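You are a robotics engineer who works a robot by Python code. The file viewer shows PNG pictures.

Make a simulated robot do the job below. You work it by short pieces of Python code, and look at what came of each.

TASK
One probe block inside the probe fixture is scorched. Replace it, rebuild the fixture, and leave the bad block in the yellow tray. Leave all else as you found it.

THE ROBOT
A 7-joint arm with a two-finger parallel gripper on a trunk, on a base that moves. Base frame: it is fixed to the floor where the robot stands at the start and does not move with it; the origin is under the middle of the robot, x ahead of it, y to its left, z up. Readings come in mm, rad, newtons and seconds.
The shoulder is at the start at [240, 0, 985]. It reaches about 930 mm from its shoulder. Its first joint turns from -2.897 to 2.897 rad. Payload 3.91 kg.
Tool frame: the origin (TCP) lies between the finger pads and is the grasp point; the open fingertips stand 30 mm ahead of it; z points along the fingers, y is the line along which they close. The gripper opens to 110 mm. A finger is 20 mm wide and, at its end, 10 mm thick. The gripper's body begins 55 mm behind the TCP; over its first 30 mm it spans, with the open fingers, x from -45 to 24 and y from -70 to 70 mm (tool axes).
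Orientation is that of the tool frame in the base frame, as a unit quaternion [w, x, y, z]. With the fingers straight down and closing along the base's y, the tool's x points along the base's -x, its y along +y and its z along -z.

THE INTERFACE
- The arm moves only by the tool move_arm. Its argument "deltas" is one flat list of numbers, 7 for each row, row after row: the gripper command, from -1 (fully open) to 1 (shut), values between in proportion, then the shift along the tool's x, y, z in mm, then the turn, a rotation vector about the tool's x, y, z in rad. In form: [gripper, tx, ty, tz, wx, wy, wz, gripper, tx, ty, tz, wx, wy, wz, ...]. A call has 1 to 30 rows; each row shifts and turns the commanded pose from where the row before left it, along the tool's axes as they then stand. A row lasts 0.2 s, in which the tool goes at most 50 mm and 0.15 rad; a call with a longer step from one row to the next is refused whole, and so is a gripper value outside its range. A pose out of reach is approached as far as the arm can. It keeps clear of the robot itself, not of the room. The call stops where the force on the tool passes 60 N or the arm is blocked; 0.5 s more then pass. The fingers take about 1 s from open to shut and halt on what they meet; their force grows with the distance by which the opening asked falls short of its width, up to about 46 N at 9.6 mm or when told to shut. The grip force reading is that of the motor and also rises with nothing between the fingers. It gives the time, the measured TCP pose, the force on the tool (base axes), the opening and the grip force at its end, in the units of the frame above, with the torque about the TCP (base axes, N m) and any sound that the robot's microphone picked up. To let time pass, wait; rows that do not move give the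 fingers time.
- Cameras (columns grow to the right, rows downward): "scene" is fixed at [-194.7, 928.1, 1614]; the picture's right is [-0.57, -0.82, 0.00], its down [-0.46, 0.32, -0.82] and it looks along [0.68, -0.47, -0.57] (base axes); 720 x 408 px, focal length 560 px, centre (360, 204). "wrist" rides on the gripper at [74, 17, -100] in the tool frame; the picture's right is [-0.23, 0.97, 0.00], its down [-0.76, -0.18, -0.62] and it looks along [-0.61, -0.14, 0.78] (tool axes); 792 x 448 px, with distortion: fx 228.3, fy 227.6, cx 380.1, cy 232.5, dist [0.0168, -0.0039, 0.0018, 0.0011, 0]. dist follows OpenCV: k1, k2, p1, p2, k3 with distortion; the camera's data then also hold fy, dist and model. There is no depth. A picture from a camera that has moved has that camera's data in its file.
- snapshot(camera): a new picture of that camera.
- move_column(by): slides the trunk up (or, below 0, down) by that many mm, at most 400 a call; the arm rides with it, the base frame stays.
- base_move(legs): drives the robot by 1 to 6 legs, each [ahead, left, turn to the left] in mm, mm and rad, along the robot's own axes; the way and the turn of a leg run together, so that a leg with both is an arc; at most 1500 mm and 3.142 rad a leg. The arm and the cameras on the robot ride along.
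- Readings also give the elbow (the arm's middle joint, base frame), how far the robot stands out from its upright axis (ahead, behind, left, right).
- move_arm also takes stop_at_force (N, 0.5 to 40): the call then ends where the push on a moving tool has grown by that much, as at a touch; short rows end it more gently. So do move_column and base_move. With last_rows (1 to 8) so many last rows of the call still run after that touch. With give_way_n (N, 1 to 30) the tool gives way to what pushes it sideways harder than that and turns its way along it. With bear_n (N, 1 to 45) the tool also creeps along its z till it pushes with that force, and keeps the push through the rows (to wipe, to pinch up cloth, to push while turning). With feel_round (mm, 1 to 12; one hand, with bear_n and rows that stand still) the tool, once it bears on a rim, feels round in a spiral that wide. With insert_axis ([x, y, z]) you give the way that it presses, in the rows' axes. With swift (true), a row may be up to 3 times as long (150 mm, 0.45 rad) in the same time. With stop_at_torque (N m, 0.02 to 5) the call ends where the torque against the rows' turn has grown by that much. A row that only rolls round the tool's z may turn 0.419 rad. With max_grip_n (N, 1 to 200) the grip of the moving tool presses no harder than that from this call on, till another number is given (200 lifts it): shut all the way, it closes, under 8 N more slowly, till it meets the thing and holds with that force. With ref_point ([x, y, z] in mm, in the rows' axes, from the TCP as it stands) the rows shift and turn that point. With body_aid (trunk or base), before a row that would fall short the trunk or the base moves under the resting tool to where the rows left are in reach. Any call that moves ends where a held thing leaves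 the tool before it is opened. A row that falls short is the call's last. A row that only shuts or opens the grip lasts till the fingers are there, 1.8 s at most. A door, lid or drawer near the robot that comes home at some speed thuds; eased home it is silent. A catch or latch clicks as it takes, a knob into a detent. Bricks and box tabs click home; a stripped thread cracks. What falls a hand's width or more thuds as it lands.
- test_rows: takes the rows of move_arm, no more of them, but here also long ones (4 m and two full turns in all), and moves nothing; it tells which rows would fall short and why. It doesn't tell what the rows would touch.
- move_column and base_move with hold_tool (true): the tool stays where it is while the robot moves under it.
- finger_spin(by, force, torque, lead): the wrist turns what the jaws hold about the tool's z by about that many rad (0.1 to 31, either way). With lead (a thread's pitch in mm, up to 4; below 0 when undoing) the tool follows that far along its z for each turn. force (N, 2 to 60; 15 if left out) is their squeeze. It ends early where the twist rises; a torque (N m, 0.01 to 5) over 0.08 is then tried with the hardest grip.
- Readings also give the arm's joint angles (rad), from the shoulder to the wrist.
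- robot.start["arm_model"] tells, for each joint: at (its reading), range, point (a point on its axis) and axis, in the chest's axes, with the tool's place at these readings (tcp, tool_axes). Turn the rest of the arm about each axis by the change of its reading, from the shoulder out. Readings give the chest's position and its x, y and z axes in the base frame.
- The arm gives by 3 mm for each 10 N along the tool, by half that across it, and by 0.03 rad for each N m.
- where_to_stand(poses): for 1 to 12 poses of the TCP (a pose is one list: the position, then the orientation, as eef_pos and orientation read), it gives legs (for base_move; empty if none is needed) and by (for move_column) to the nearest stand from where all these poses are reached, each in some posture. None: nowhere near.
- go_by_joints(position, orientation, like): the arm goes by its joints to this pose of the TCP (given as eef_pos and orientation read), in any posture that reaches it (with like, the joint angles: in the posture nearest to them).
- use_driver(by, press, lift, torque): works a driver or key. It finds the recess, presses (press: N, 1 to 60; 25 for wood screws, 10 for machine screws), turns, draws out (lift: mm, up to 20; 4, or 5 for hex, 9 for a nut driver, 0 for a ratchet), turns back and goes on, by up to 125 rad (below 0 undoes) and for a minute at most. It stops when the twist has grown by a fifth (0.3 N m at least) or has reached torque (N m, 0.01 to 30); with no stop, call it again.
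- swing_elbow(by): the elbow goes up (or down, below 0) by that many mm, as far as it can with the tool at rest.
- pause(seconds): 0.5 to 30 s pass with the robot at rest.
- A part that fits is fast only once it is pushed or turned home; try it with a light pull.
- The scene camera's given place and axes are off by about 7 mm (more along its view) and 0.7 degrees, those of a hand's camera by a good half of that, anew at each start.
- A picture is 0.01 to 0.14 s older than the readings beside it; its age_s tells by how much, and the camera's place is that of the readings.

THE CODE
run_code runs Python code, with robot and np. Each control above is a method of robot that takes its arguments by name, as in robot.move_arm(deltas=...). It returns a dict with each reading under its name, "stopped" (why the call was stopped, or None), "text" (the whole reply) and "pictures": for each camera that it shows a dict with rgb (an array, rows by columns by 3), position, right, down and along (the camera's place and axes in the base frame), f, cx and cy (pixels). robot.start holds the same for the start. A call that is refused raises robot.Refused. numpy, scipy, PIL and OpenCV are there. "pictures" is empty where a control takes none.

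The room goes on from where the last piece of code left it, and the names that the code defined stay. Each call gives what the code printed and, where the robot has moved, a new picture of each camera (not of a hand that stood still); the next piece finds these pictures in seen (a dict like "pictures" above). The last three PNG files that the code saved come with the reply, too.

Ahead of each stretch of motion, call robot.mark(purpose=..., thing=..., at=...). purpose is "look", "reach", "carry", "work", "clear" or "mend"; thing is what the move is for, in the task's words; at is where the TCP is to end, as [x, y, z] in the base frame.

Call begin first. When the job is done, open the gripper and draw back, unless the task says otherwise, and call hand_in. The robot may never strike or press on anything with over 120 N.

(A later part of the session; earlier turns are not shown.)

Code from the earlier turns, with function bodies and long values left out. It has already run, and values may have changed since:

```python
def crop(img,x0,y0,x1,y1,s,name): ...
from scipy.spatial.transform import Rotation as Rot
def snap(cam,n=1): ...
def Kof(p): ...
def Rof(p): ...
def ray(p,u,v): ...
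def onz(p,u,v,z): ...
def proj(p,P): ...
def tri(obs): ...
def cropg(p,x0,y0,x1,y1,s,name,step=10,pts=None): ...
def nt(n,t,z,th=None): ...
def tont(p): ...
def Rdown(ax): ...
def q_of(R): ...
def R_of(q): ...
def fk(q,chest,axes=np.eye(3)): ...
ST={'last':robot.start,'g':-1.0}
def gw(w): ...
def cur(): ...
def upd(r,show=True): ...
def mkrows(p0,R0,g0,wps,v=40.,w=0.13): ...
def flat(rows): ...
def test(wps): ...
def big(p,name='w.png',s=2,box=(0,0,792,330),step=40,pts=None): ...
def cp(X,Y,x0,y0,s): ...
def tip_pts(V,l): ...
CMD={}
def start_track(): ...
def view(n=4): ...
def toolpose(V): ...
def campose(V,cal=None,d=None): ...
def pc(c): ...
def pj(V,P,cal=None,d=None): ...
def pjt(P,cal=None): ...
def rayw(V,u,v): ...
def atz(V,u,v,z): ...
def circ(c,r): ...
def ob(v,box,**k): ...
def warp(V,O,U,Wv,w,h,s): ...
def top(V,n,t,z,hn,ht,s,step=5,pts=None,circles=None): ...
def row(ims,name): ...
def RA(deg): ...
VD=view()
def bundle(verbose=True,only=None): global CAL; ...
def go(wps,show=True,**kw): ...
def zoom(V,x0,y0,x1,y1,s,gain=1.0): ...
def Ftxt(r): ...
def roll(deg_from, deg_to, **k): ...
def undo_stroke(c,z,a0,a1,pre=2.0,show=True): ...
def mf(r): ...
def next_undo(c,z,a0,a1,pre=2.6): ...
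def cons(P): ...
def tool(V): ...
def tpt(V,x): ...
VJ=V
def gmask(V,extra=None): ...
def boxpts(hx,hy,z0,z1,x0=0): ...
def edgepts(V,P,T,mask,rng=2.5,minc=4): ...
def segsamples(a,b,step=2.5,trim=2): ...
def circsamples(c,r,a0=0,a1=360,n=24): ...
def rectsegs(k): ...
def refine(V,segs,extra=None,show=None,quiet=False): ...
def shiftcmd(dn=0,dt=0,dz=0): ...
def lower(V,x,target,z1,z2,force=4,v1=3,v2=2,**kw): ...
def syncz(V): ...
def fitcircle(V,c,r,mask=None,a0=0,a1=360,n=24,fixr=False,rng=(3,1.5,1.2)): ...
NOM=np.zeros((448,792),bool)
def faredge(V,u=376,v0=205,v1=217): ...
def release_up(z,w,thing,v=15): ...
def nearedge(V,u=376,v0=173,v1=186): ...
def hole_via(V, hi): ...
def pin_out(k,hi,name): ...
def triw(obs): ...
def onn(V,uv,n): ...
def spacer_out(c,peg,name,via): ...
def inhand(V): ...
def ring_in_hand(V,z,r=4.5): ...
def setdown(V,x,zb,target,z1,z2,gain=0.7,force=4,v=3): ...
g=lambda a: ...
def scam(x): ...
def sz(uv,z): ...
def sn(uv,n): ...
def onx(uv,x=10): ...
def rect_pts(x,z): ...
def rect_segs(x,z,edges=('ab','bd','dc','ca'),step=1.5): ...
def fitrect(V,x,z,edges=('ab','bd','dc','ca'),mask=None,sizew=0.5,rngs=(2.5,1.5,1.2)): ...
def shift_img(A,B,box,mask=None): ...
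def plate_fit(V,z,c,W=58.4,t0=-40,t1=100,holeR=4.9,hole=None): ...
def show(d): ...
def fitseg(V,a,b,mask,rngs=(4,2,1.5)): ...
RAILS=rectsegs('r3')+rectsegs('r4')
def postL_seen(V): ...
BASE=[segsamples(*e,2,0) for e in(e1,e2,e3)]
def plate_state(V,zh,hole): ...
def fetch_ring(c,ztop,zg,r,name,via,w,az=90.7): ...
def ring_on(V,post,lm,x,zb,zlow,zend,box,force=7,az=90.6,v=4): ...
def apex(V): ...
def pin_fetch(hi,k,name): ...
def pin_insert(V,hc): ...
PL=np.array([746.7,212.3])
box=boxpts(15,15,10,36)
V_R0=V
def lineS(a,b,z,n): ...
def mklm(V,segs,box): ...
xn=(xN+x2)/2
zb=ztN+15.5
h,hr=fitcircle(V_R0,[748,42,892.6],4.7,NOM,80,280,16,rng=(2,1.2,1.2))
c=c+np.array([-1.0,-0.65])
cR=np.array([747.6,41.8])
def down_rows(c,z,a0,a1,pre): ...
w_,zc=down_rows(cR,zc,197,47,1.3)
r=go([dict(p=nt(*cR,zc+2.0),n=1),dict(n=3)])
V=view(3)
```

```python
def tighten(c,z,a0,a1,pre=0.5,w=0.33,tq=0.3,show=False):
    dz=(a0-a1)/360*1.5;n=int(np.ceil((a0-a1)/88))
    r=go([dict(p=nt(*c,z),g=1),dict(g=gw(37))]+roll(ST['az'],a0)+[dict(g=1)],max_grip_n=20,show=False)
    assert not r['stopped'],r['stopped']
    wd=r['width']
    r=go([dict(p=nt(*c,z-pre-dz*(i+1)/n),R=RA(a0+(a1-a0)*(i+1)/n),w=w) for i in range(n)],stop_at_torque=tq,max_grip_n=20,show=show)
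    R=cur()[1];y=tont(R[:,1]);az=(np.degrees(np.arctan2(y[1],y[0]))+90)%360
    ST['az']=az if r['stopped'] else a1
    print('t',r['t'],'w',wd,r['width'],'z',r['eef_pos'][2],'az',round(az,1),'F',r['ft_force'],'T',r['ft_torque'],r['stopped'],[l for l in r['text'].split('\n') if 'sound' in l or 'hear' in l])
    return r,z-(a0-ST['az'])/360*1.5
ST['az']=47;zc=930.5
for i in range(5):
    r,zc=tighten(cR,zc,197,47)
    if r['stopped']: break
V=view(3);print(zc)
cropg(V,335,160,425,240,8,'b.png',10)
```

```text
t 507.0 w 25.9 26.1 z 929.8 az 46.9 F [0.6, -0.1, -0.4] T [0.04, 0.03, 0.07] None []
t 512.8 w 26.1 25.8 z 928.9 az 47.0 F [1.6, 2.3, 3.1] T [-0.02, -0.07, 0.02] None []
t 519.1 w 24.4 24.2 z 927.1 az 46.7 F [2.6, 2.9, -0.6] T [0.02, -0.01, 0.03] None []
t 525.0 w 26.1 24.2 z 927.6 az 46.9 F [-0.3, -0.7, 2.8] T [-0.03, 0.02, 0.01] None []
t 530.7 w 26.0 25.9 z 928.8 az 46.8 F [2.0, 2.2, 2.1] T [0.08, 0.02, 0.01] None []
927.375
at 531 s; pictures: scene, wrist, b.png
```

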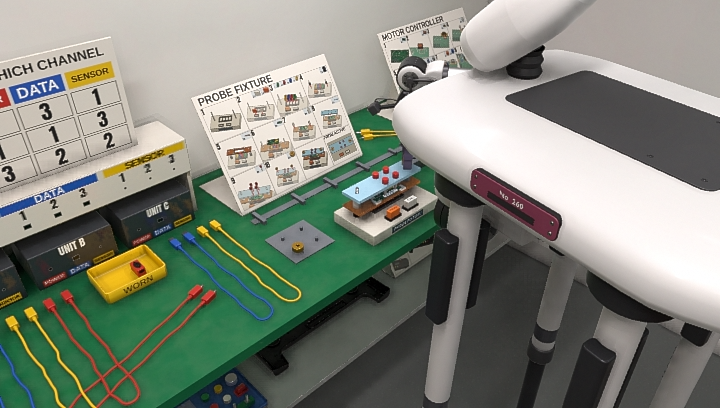

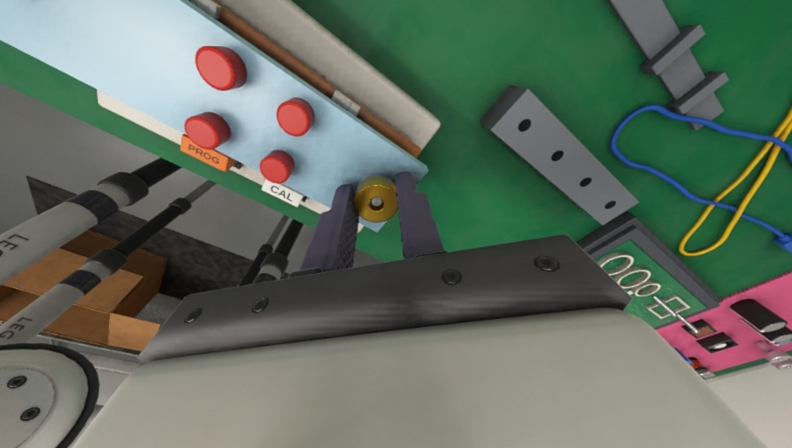

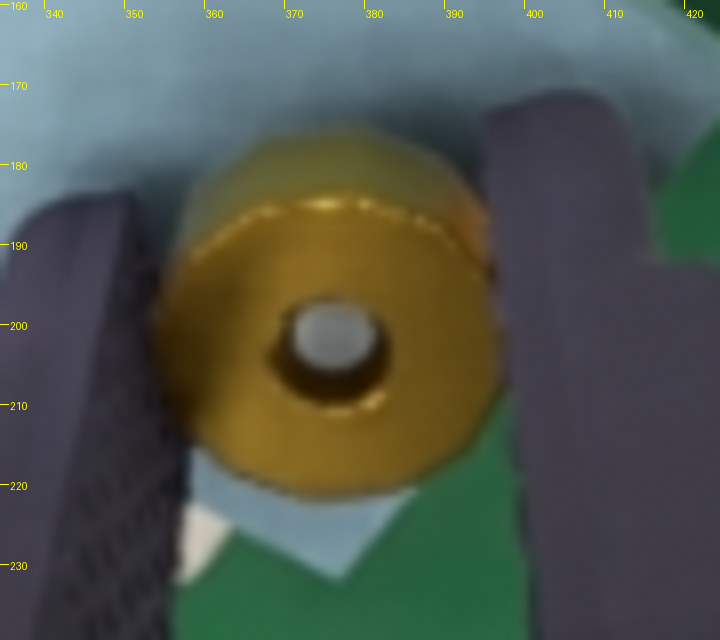

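```python
for i in range(5):
    r,zc=tighten(cR,max(zc,925.0),197,47,w=0.33 if i<2 else 0.2)
    if r['stopped']: break
V=view(3);print(zc)
cropg(V,335,160,425,240,8,'b.png',10);cropg(VD,335,160,425,240,8,'a.png',10)
```

```text
t 536.6 w 26.1 26.1 z 928.3 az 46.9 F [2.2, 2.0, 2.9] T [0.04, -0.05, 0.03] None []
t 542.5 w 24.5 24.4 z 924.9 az 46.9 F [-0.5, -0.5, 2.4] T [0.03, 0.02, 0.03] None []
t 549.7 w 26.0 25.9 z 925.4 az 47.0 F [0.4, 0.4, 1.4] T [0.01, -0.07, -0.01] None []
t 557.4 w 26.1 24.2 z 924.2 az 47.2 F [-0.5, 0.8, -0.2] T [-0.02, 0.02, 0.01] None []
t 565.7 w 26.0 25.2 z 924.8 az 47.2 F [0.2, 0.3, 0.5] T [-0.01, -0.01, 0.01] None []
924.375
at 566 s; pictures: scene, wrist, b.png, a.png
```

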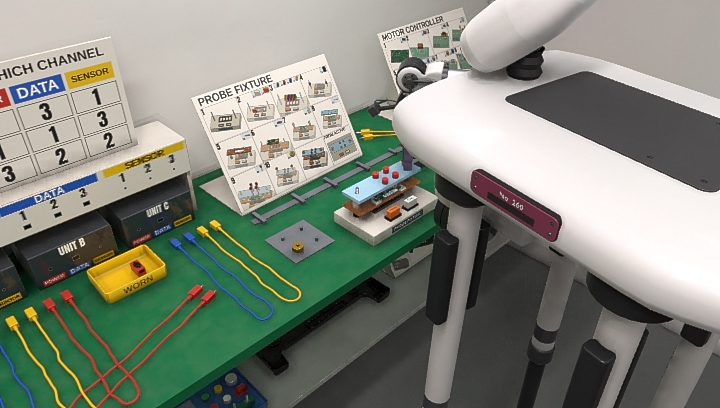

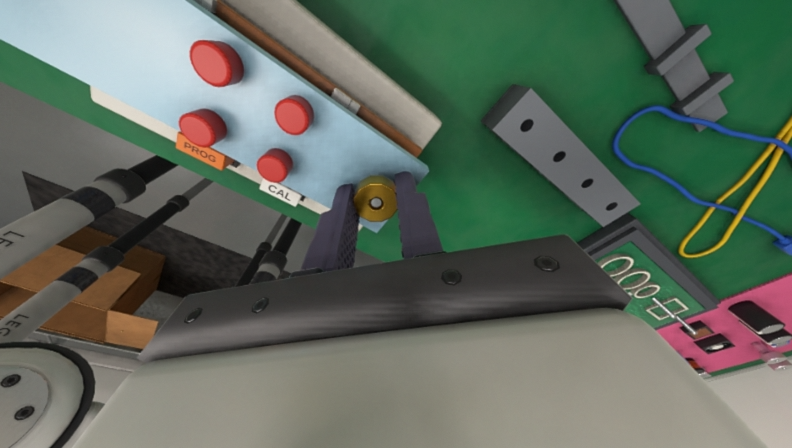

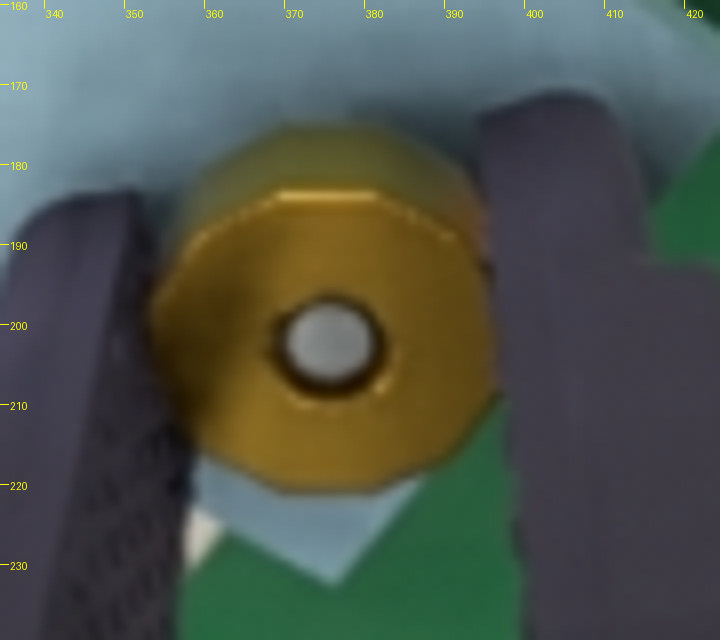

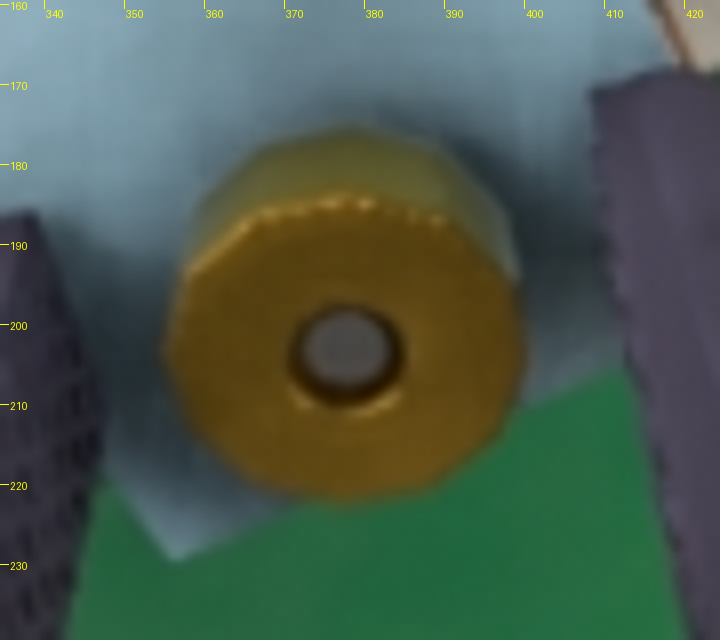

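```python
def depth(W,z=17.5):
    I=inhand(W)
    h,hr=fitcircle(I,[0,0,-z],4.5,NOM,rng=(2,1,1))
    g=W['rgb'].astype(float);u0,v0=376,203
    sub=g[190:216,363:392];b=sub[...,2];m=np.clip(b-np.percentile(b,50)-0.3*(b.max()-np.percentile(b,50)),0,None);m=np.minimum(m,0.4*m.max())
    vv,uu=np.mgrid[190:216,363:392];u,v=(m*uu).sum()/m.sum(),(m*vv).sum()/m.sum()
    P=atz(I,u,v,-z);hp=pj(I,h[None])[0]
    return 'hole',hp.round(2),round(hr,2),'stud',round(u,2),round(v,2),'dv',round(v-hp[1],2)
for n_ in ['V','VD','VE','VJ']:
    print(n_,depth(globals()[n_]))
print(r['text'])
```

```text
V ('hole', array([375.57, 203.  ]), np.float64(4.54), 'stud', np.float64(375.64), np.float64(202.24), 'dv', np.float64(-0.77))
VD ('hole', array([377.53, 204.59]), np.float64(4.15), 'stud', np.float64(377.73), np.float64(203.44), 'dv', np.float64(-1.15))
VE ('hole', array([375.79, 203.7 ]), np.float64(4.41), 'stud', np.float64(376.03), np.float64(203.44), 'dv', np.float64(-0.26))
VJ ('hole', array([375.57, 202.83]), np.float64(3.58), 'stud', np.float64(377.11), np.float64(203.07), 'dv', np.float64(0.25))
t: 565.7
eef_pos: [730.6, 164.7, 924.8]
orientation: [0.001, 0.881, 0.474, -0.001]
ft_force: [0.2, 0.3, 0.5]
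ft_torque: [-0.01, -0.01, 0.01]
width: 25.2
grasp_force: 17.4
joint angles: [1.546, 1.883, -1.258, 2.26, -1.134, 1.602, -0.216]
elbow: [450.2, -63.6, 1101.7]
joints allow a turn about the tool's z of: [0.349, -2.793]
trunk travel left (down, up): [-499.0, 183.0]
robot x, y, heading: [165.5, 271.3, 0.003]
stands out: [642.0, 340.0, 340.0, 415.0]
chest position: [308.6, 273.3, 982.4]
chest axes: [[1.0, 0.0015, 0.0], [-0.0015, 1.0, 0.0], [0.0, 0.0, 1.0]]
at 566 s; pictures: none, as the robot has not moved
```

```python
zc=924.8
r=go([dict(p=nt(*cR,zc),g=1),dict(g=gw(37))]+roll(47,197)+[dict(g=1)],max_grip_n=20,show=False);print(r['width'])
V1=view(3)
r=go([dict(p=nt(*cR,zc-0.5),R=RA(152),w=0.1)],stop_at_torque=0.15)
V2=view(3)
cropg(V1,335,160,425,240,8,'a.png',10);cropg(V2,335,160,425,240,8,'b.png',10)
```

```text
26.2
t 571.3 nt [747.64  43.47 925.6 ] tilt [2.  0.1] az -185.04 F [-0.9, 0.3, 0.5] T [0.16, 0.06, -0.08] w 24.3 gf 17.5 stop stopped in row 6: the torque grew by the amount asked; the commanded pose is now the measured one {}
   err [0.04 1.67 0.  ] [-0.3 -2.   0. ] q [1.504, 1.765, -1.213, 2.262, -1.19, 1.712, -2.396]
at 571 s; pictures: scene, wrist, a.png, b.png
```

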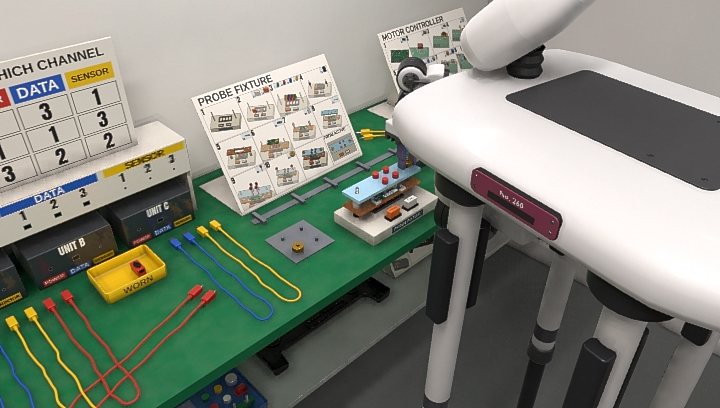

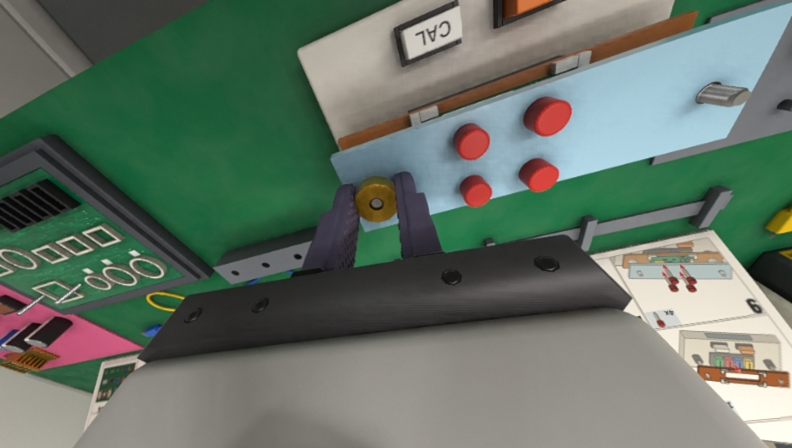

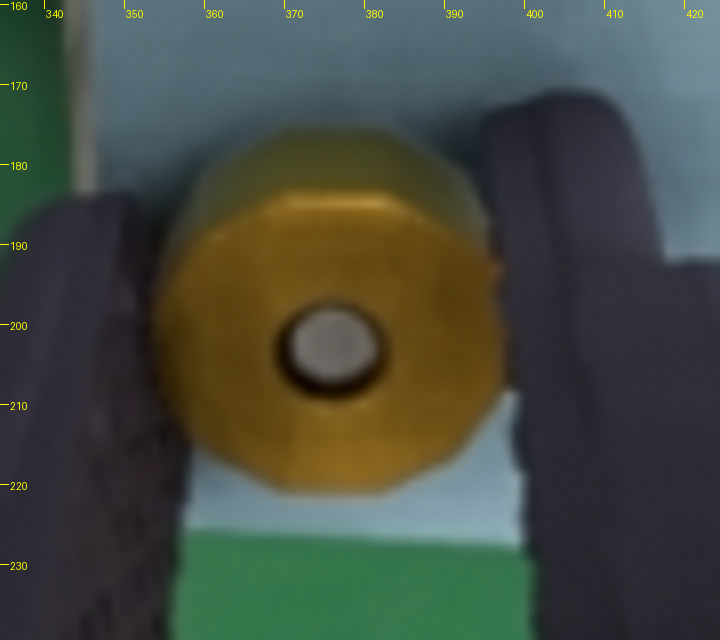

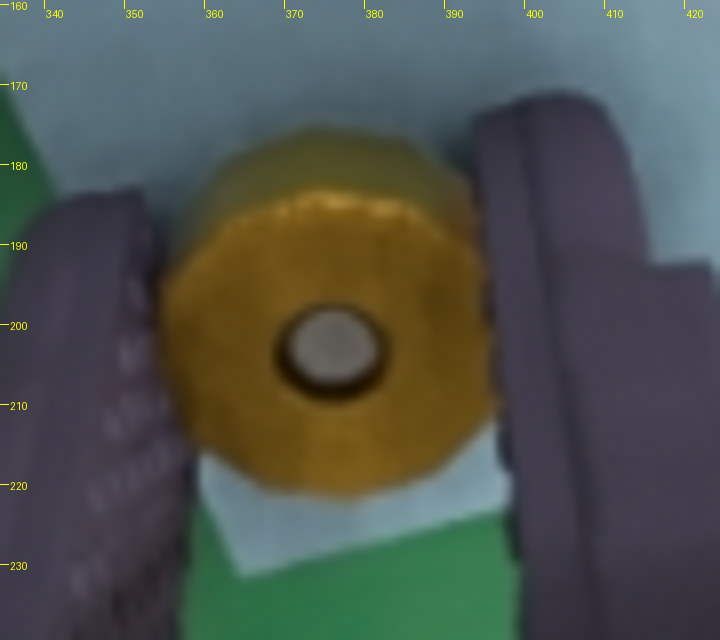

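```python
def aznow():
    y=tont(cur()[1][:,1]);return (np.degrees(np.arctan2(y[1],y[0]))+90)%360
a=aznow();print(a)
r=go([dict(p=nt(*cR,924.8),R=RA(a),g=1,n=2),dict(p=nt(*cR,924.6),R=RA(a-40),w=0.03)],stop_at_torque=0.28,max_grip_n=32)
print(aznow());V3=view(3)
cropg(V3,335,160,425,240,8,'b.png',10)
```

```text
174.95673329280777
t 572.6 nt [747.84  43.44 925.6 ] tilt [0. 0.] az -185.73 F [0.3, 0.9, -0.1] T [0.09, -0.08, -0.17] w 24.5 gf 26.2 stop stopped in row 5: the torque grew by the amount asked; the commanded pose is now the measured one {}
   err [0.24 1.64 0.  ] [-0. -0.  0.] q [1.504, 1.766, -1.213, 2.262, -1.19, 1.712, -2.384]
174.2693458537675
at 573 s; pictures: scene, wrist, b.png
```

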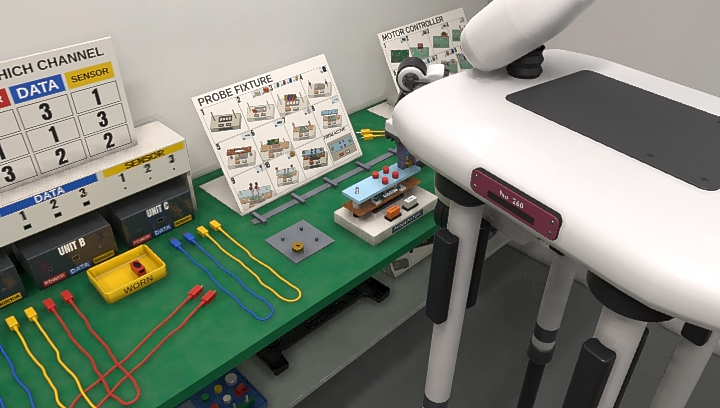

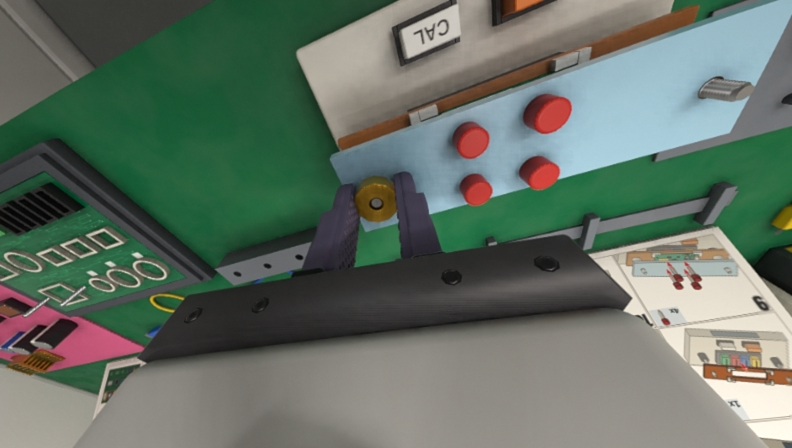

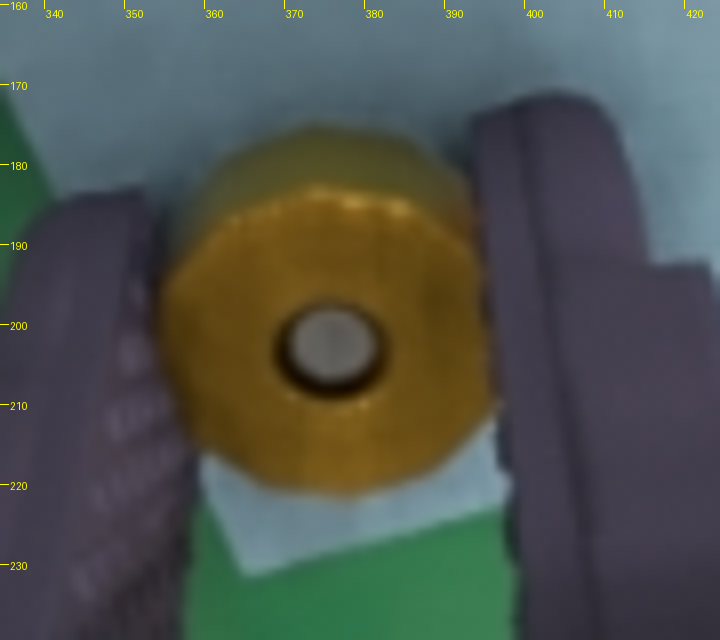

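```python
CMD['R']=RA(aznow())
r=release_up(946,38,'right brass nut',v=11)
cN=np.array([764.9,377.1]);zg=835.2
robot.mark(purpose='reach',thing='second brass nut',at=list(nt(*cN,zg)))
via=[dict(p=nt(750,85,958),v=42,g=gw(39)),dict(p=nt(758,265,958),R=RA(180),v=46),dict(p=nt(763,355,908),v=42)]
go(via+[dict(p=nt(*cN,zg+42),R=RA(180),v=20,g=gw(39)),dict(p=nt(*cN,zg+24),v=9)],max_grip_n=20)
V=view(3);refine(V,rectsegs('pp'),boxpts(15,15,10,44))
s,rr=fitcircle(V,[*cN,818.3],4.45,NOM);d=s[:2]-tpt(V,[0,0,30])[:2];print('seen',s.round(1),round(rr,2),'d',d.round(2),'z',tool(V)[0].round(1))
cropg(V,325,135,435,235,8,'a.png',10,np.r_[pj(V,circ(s,rr)[::6]),pj(V,np.array([s+13.3*np.array([np.cos(a),np.sin(a),0]) for a in np.radians(np.arange(0,360,30))]))])
```

```text
t 576.8 nt [762.07 376.18 857.2 ] tilt [ 2.2 -1.8] az -179.53 F [1.0, 0.6, -0.5] T [-0.01, -0.01, 0.0] w 38.2 gf 0.0 stop None {}
   err [-2.83 -0.92 -2.  ] [-2.2 -1.8  8.2] q [0.508, 1.857, -1.466, 2.271, -1.285, 1.466, -1.548]
refine d [-0.69  0.58 -0.36  0.05  0.03  0.05] n [9, 21, 45] res [-0.0, 0.0, -0.0] tool [761.72 376.68 857.51]
seen [764.9 376.6 818.3] 4.14 d [3.18 0.02] z [761.7 376.7 857.5]
at 577 s; pictures: scene, wrist, a.png
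```

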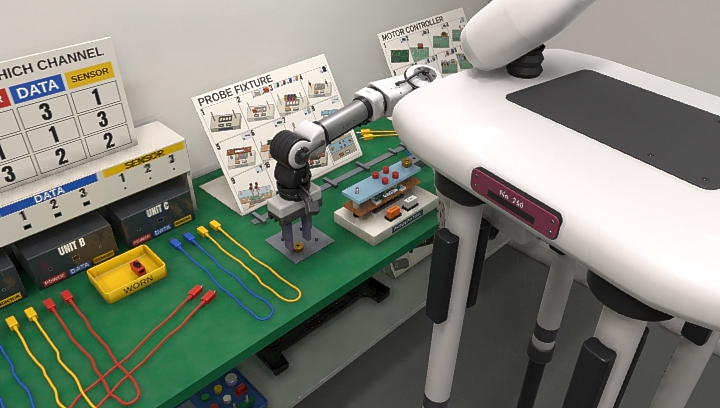

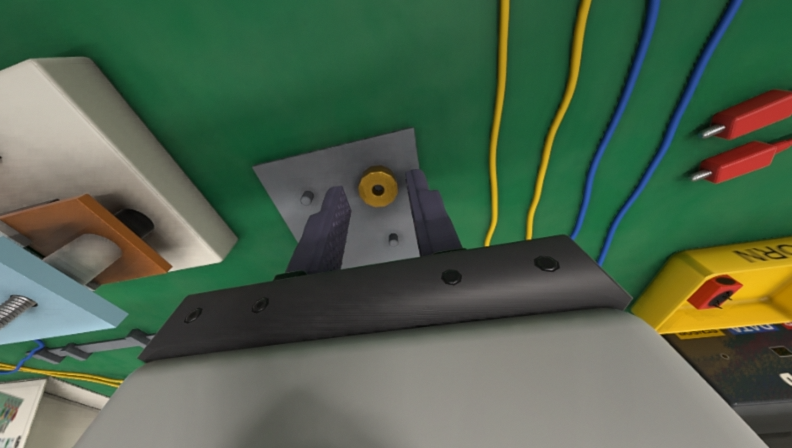

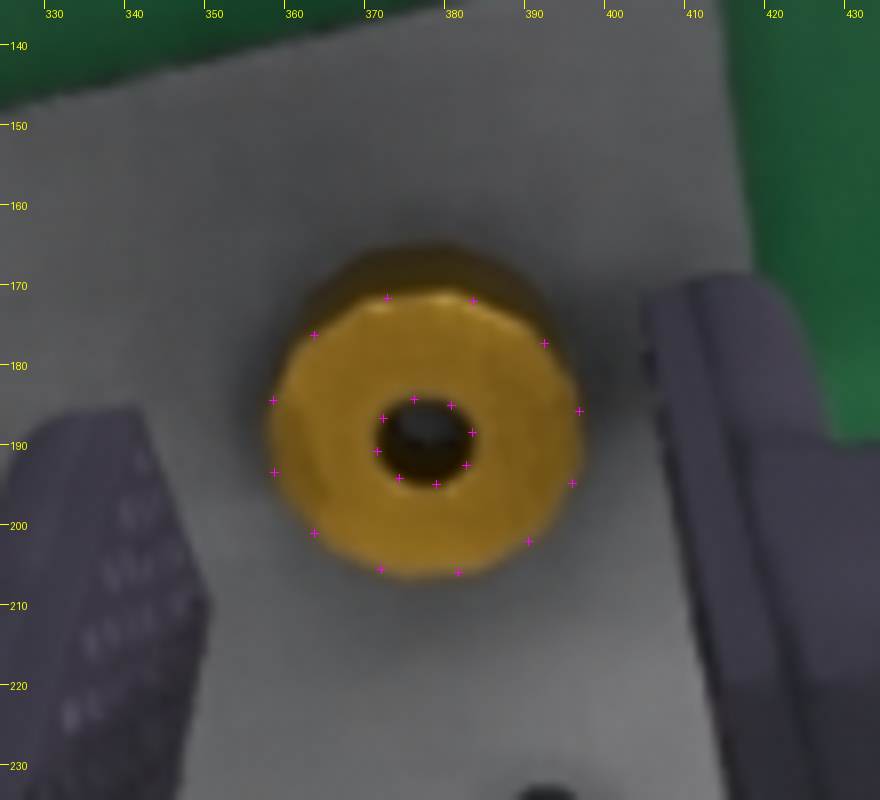

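```python
for px in [(370.5,172),(381,171),(390,175.5),(396,183),(397.3,192),(375,206.5),(358,188),(361.5,178.5)]:
    P=atz(V,*px,818.3);d_=P[:2]-s[:2];print((np.degrees(np.arctan2(d_[1],d_[0]))%30).round(1),end=' ')
shiftcmd(-2.7,-0.3,-1.7);CMD['R']=Rot.from_rotvec([0,0,0.0075]).as_matrix()@CMD['R']
k=tont(CMD['p'])[:2]+0.85*d
r_=go([dict(p=nt(*k,846),R=RA(202),v=7,w=0.15),dict(p=nt(*k,835.5),v=6)],stop_at_force=5);assert not r_['stopped']
r_=go([dict(g=1)],max_grip_n=20,show=False);print('w',r_['width'])
V=view(3);refine(V,rectsegs('pp'),boxpts(15,15,10,44));zt=tool(V)[0][2]-818.3;x,rr=ring_in_hand(V,zt,4.45);print('in hand',x.round(2),round(rr,2),round(zt,1))
cropg(V,335,160,425,240,8,'a.png',10,pjt(np.array([[x[0]+rr*np.cos(a),x[1]+rr*np.sin(a),zt] for a in np.arange(0,6.28,0.5)])))
xN,ztN=x.copy(),zt
wps=[dict(p=nt(*k,862),v=9),dict(p=nt(760,345,925),R=RA(210),v=36),dict(p=nt(750,260,975),R=RA(220),v=36),dict(p=nt(*PL,981),R=RA(225.5),v=18),dict(n=1)]
print(test(wps))
```

```text
6.8 7.9 9.4 9.8 10.2 8.9 11.5 9.2 t 578.3 nt [766.59 377.77 836.9 ] tilt [-1.9 -0.5] az -158.08 F [0.8, 0.4, -0.5] T [0.02, -0.02, 0.0] w 38.2 gf 0.0 stop None {}
   err [1.69 0.95 1.4 ] [-0.2  2.  -1.3] q [0.496, 1.792, -1.501, 2.274, -1.358, 1.48, -1.909]
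   >> {'mean force: [-0.06, 0.06, -0.22]'}
w 24.9
refine d [-1.5  -0.74 -0.91 -0.04  0.04  0.2 ] n [6, 5, 45, 45] res [0.1, -0.0, 0.0, -0.0] tool [764.79 377.24 836.3 ]
in hand [-0.22 -0.15] 4.18 18.0
every row is in reach
None
at 580 s; pictures: scene, wrist, a.png
```

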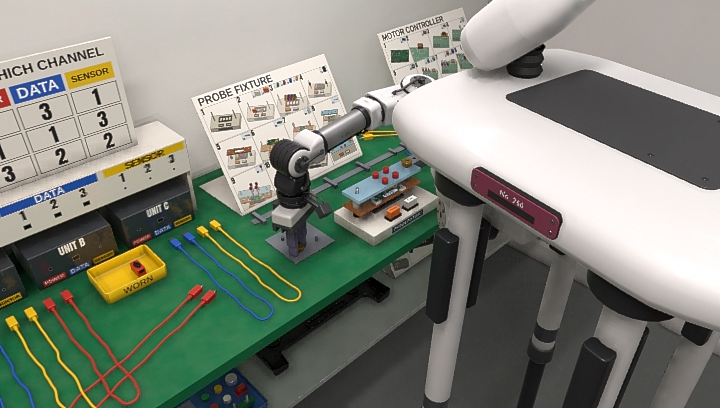

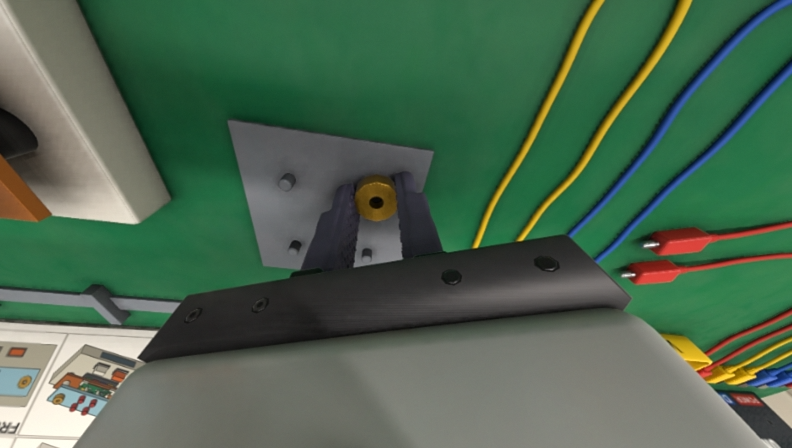

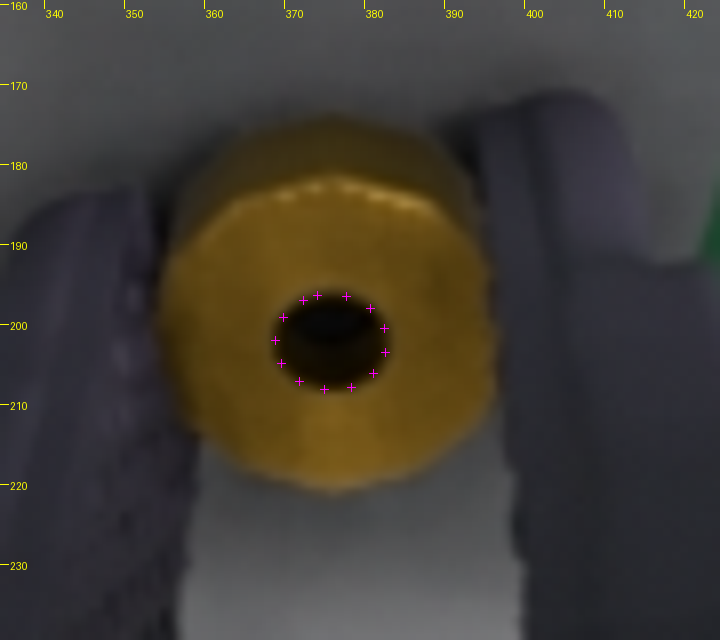

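```python
robot.mark(purpose='carry',thing='second brass nut onto the left post',at=list(nt(*PL,931)))
r=go(wps)
V=view(3);box=boxpts(15,15,10,36)
refine(V,RAILS+BASE,box)
x2,rr=ring_in_hand(V,ztN,4.4);print('in hand',x2.round(2),rr)
xn=(xN+x2)/2;zb=ztN+15.5
st,sr=fitcircle(V,[*PL,907.6],3.2,NOM);print('stud',st,sr,'nut axis',tpt(V,[*xn,zb]).round(2))
h,hr=fitcircle(V,[*PL,892.6],4.7,NOM,110,310,16,rng=(2,1.2,1.2));print('foot',h,hr)
cropg(V,358,145,398,185,20,'a.png',5,np.r_[pj(V,circ(st,sr)[::6]),pj(V,circ(h,hr)[::6])]);V_L0=V
```

```text
t 582.4 nt [747.9  211.59 981.5 ] tilt [ 0.9 -1.8] az -134.73 F [-0.1, -0.4, -0.1] T [-0.04, 0.03, 0.02] w 24.5 gf 17.7 stop None {}
   err [ 1.2  -0.71  0.5 ] [-1.9 -0.6 -4. ] q [0.998, 1.775, -1.011, 2.288, -1.033, 1.834, -2.674]
refine d [-0.26  0.88 -0.14  0.18  0.19  0.08] n [19, 3, 19, 3, 19, 3, 19, 3, 36, 8, 7] res [0.1, 0.1, -0.1, 0.2, -0.1, 0.1, 0.0, 0.2, 0.0, 0.3, -0.2] tool [747.89 213.71 981.19]
in hand [-0.66 -0.15] 4.2061509217761355
stud [745.54525903 212.1985237  907.6       ] 4.05032545133694 nut axis [748.3  213.85 947.7 ]
foot [747.15329033 213.80294333 892.6       ] 5.218343185020197
at 582 s; pictures: scene, wrist, a.png
```

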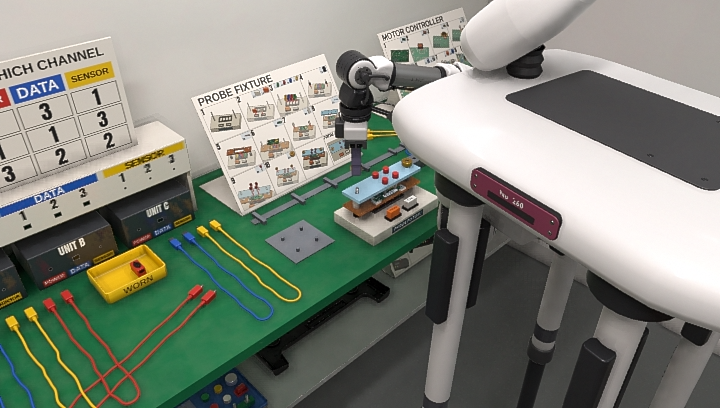

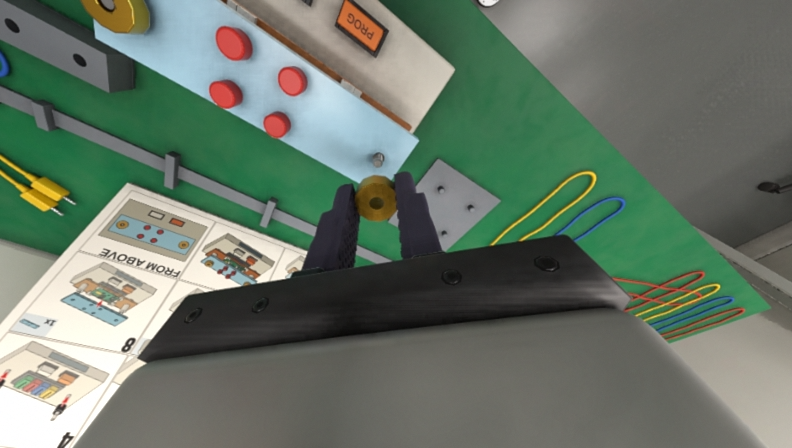

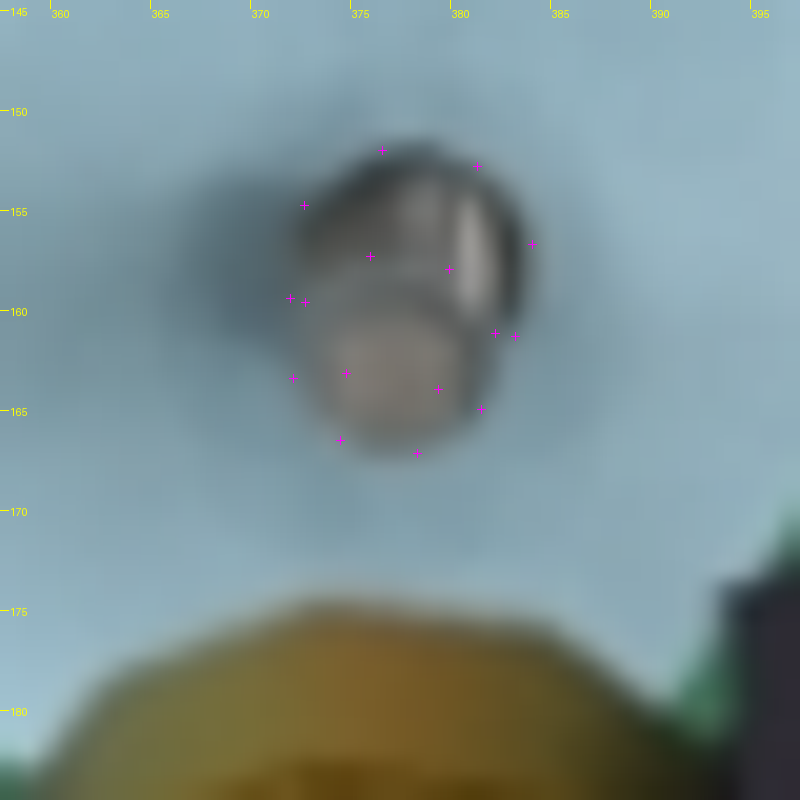

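```python
st=atz(V,377.2,163.4,907.6);print(st)
postL=0.5*(st[:2]+np.array([746.8,212.2]))
d=postL-tpt(V,[*xn,zb])[:2];print('d1',d.round(2))
c=tont(CMD['p'])[:2]+0.7*d
go([dict(p=nt(*c,951),v=10),dict(p=nt(*c,945),v=3)])
V=view(4);refine(V,RAILS+BASE,box);d=postL-tpt(V,[*xn,zb])[:2];print('d2',d.round(2),tpt(V,[*xn,zb]).round(1))
cropg(V,358,150,398,190,20,'a.png',5,pj(V,circ(h,hr)[::3]))
```

```text
[746.29741848 212.65803471 907.6       ]
d1 [-1.75 -1.42]
t 584.1 nt [746.04 211.39 946.6 ] tilt [ 0.9 -1.8] az -134.89 F [0.4, 0.3, -0.1] T [-0.02, 0.0, 0.0] w 24.5 gf 17.8 stop None {}
   err [0.57 0.08 1.6 ] [-1.9 -0.6 -6.7] q [1.011, 1.723, -1.082, 2.351, -1.108, 1.798, -2.663]
refine d [ 0.02  0.22 -0.33  0.25  0.27 -0.13] n [19, 3, 19, 3, 19, 3, 19, 3, 34, 9, 6] res [0.0, 0.2, -0.1, 0.2, 0.0, 0.2, 0.3, 0.2, -0.0, 0.1, -0.3] tool [746.18 212.56 945.78]
d2 [-0.03 -0.25] [746.6 212.7 912.3]
at 584 s; pictures: scene, wrist, a.png
```

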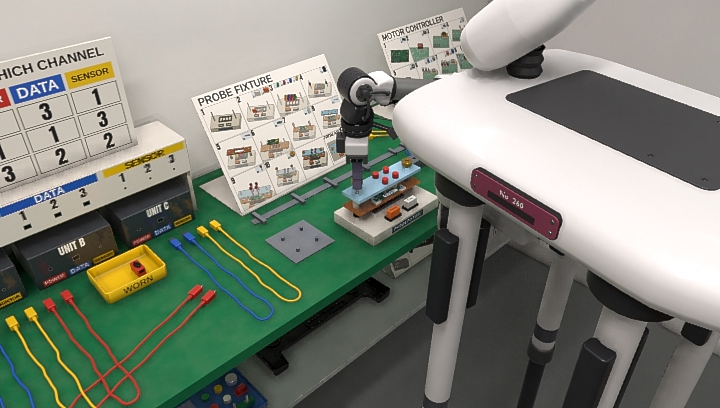

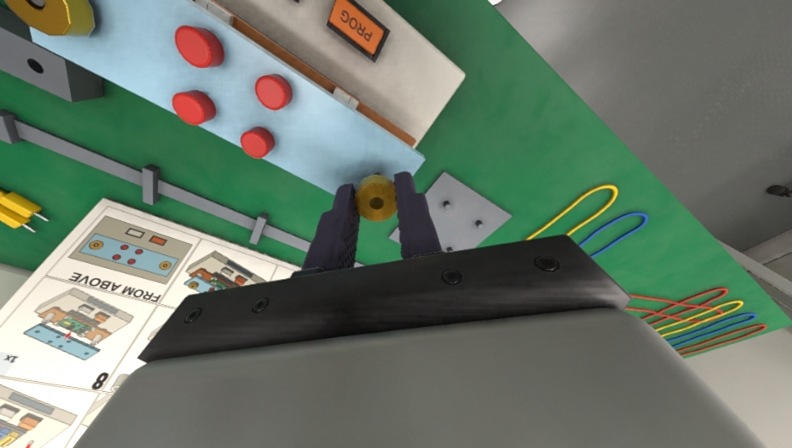

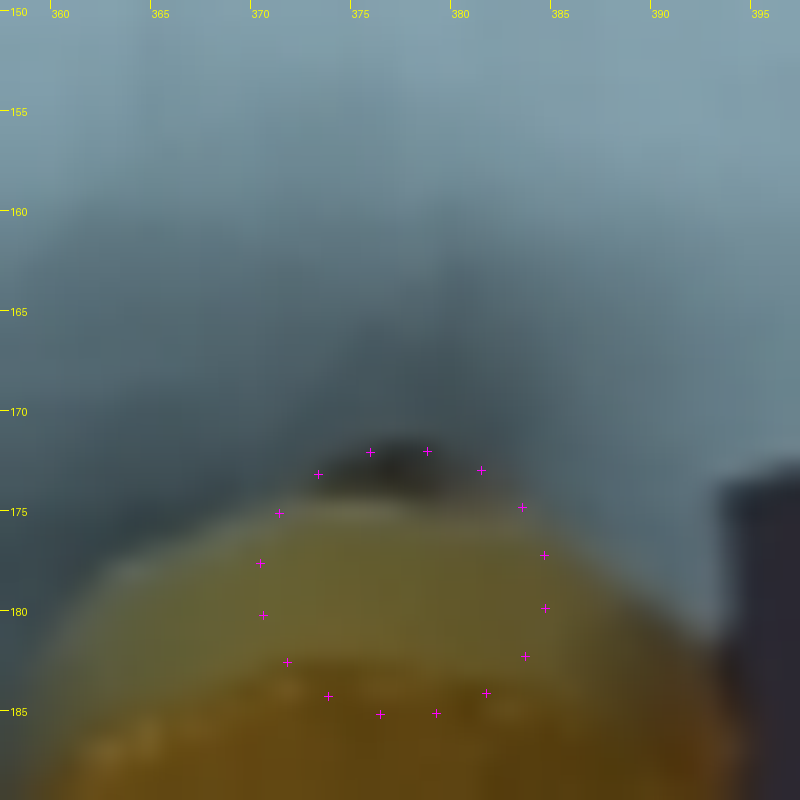

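```python
c=c+0.6*d
r=go([dict(p=nt(*c,937),v=2.5),dict(p=nt(*c,925),v=2.5)],stop_at_force=5)
V=view(3);refine(V,RAILS+BASE,box);print('bottom at',tpt(V,[*xn,zb]).round(1))
cropg(V,335,160,425,240,8,'b.png',10)
```

```text
t 586.3 nt [745.76 211.54 930.9 ] tilt [ 0.9 -1.8] az -134.89 F [0.2, 0.0, 0.1] T [-0.01, -0.03, 0.02] w 24.5 gf 17.7 stop stopped in row 9: the force on the tool changed by as much as was asked; the commanded pose now lies on the row's line, as far along as the tool got {}
   err [0.31 0.38 0.  ] [-1.9 -0.6 -6.7] q [1.014, 1.702, -1.115, 2.372, -1.145, 1.784, -2.66]
refine d [-0.09  0.44  0.08  0.15  0.31  0.69] n [19, 3, 19, 3, 19, 3, 19, 3, 32, 6, 7] res [0.1, 0.2, -0.0, 0.1, -0.0, 0.1, 0.3, 0.3, 0.1, -0.5, 0.1] tool [746.47 212.73 931.33]
bottom at [746.9 212.9 897.8]
at 586 s; pictures: scene, wrist, b.png
```

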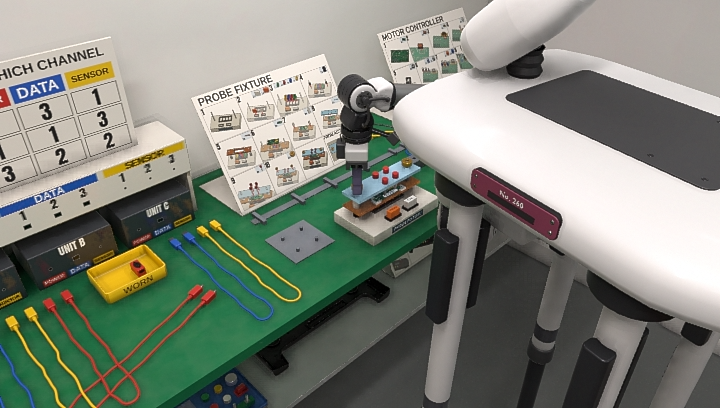

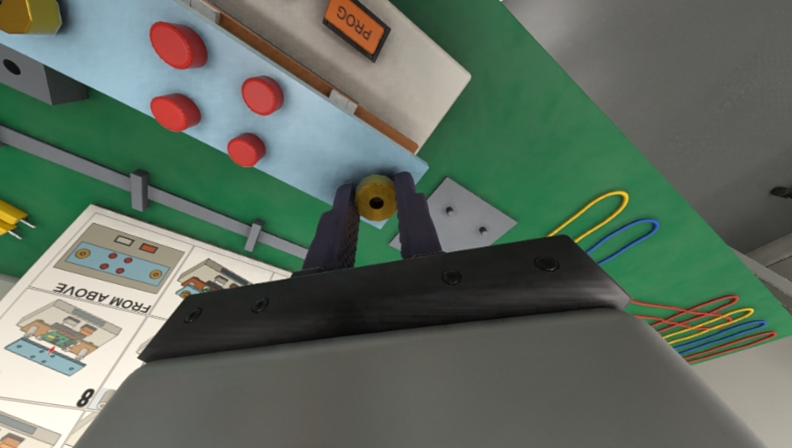

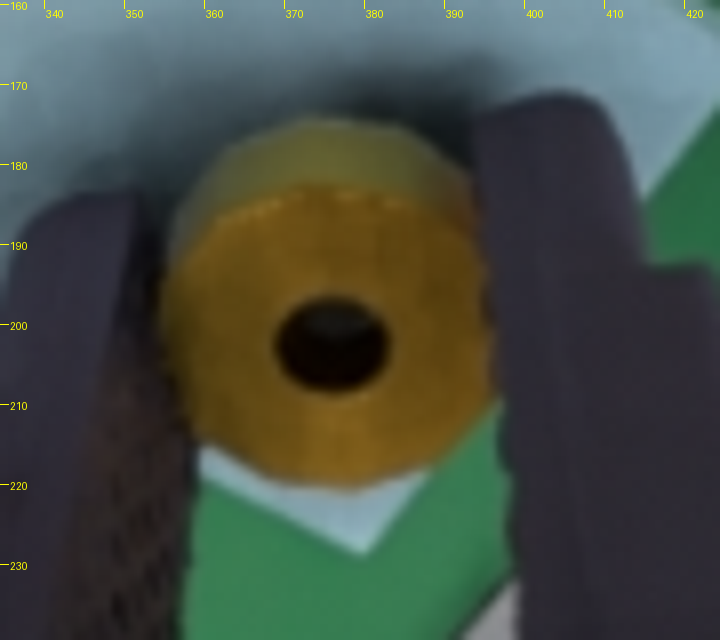

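```python
cL=np.array([745.8,211.3]);zc=930.9
robot.mark(purpose='work',thing='screw the brass nut down on the left post',at=list(nt(*PL,925.5)))
w_,z1=down_rows(cL,zc,225.5,15.5,1.3)
r=go([dict(p=nt(*cL,zc-1.3))]+w_+[dict(n=2)],stop_at_torque=0.3,max_grip_n=20);zc=z1
print(mf(r))
if not r['stopped']:
    r=go([dict(p=nt(*cL,zc+2.0),n=1),dict(n=3)])
    print(mf(r))
V=view(3)
cropg(V,335,160,425,240,8,'b.png',10)
```

```text
t 589.3 nt [746.37 210.93 930.1 ] tilt [5.4 3.3] az 15.67 F [4.4, 0.6, 1.4] T [0.02, -0.02, 0.03] w 24.3 gf 17.9 stop None {}
   err [ 0.57 -0.37  1.38] [ 2.3 -5.9  3. ] q [1.11, 1.906, -1.182, 2.375, -1.068, 1.58, 0.897]
   >> {'mean force: [2.19, 1.76, 4.33]'}
[2.19 1.76 4.33]
t 590.2 nt [746.37 210.93 930.1 ] tilt [5.9 1.3] az 15.67 F [3.5, 1.8, -5.5] T [0.01, -0.09, 0.03] w 24.3 gf 17.8 stop None {}
   err [ 0.57 -0.37 -1.92] [ 0.3 -6.   3. ] q [1.11, 1.908, -1.18, 2.375, -1.068, 1.58, 0.897]
   >> {'mean force: [4.09, 1.58, -4.68]'}
[ 4.09  1.58 -4.68]
at 590 s; pictures: scene, wrist, b.png
```

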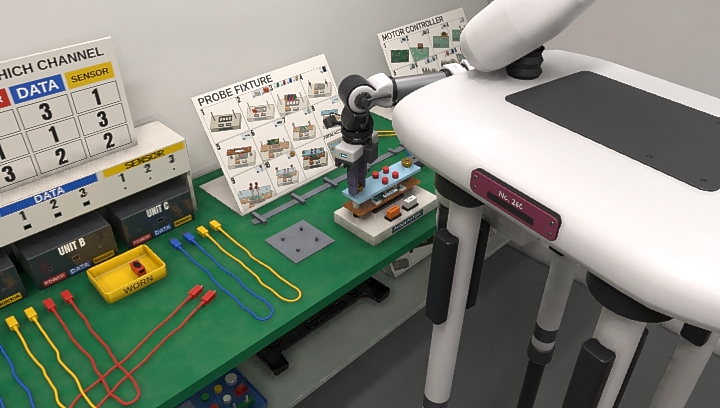

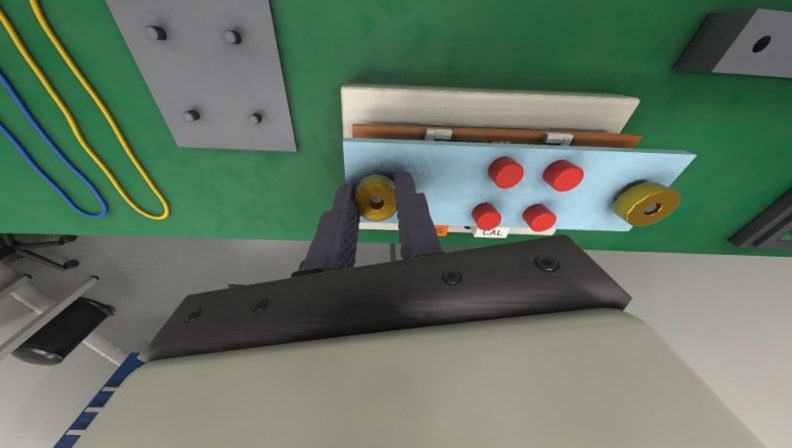

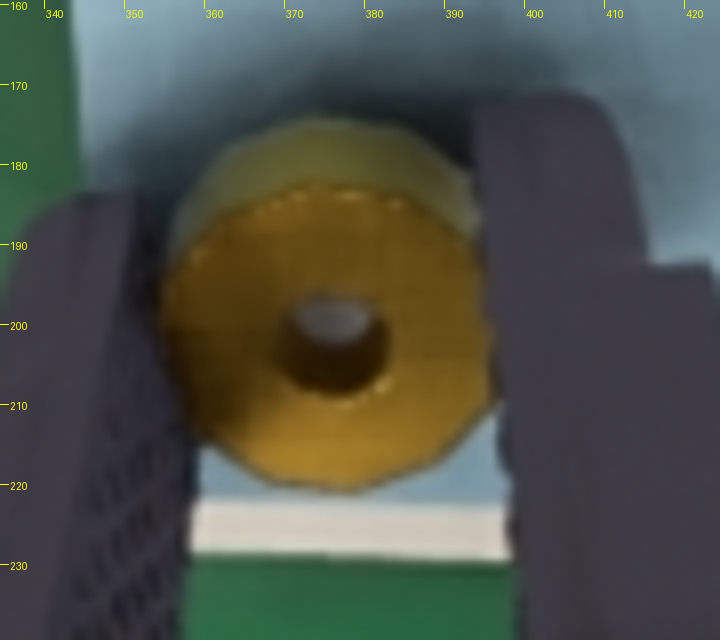

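```python
cL=cL+np.array([0.3,0.15]);ST['az']=15.5
for i in range(7):
    r,zc=tighten(cL,max(zc,925.2),225.5,15.5,w=0.33 if i<4 else 0.2,tq=0.2 if i<4 else 0.15)
    if r['stopped']: break
V=view(3);print(zc,depth(V))
cropg(V,335,160,425,240,8,'b.png',10);cropg(VJ,335,160,425,240,8,'a.png',10)
```

```text
t 598.2 w 26.1 25.7 z 928.9 az 15.3 F [1.9, -1.4, 2.5] T [-0.05, -0.09, -0.01] None []
t 605.8 w 25.8 24.6 z 927.6 az 15.4 F [4.5, 1.6, -0.9] T [-0.04, 0.0, 0.01] None []
t 613.6 w 25.9 25.9 z 927.6 az 15.4 F [-0.4, -0.5, 2.6] T [-0.02, 0.04, -0.04] None []
t 621.7 w 26.1 24.6 z 925.6 az 15.2 F [-0.1, -0.3, 1.5] T [-0.01, 0.0, 0.03] None []
t 631.5 w 26.1 26.1 z 924.0 az 14.8 F [3.4, 2.5, 0.3] T [0.01, -0.06, 0.05] None []
t 640.7 w 26.2 24.5 z 924.3 az 15.4 F [0.5, 0.4, 0.6] T [-0.02, 0.02, 0.0] None []
t 646.9 w 26.2 26.2 z 925.9 az 199.2 F [-0.1, -0.6, -0.6] T [0.0, 0.0, -0.05] stopped in row 4: the torque grew by the amount asked; the commanded pose is now the measured one []
925.0904190930281 ('hole', array([376.2 , 203.14]), np.float64(4.42), 'stud', np.float64(376.35), np.float64(202.31), 'dv', np.float64(-0.83))
at 647 s; pictures: scene, wrist, b.png, a.png
```

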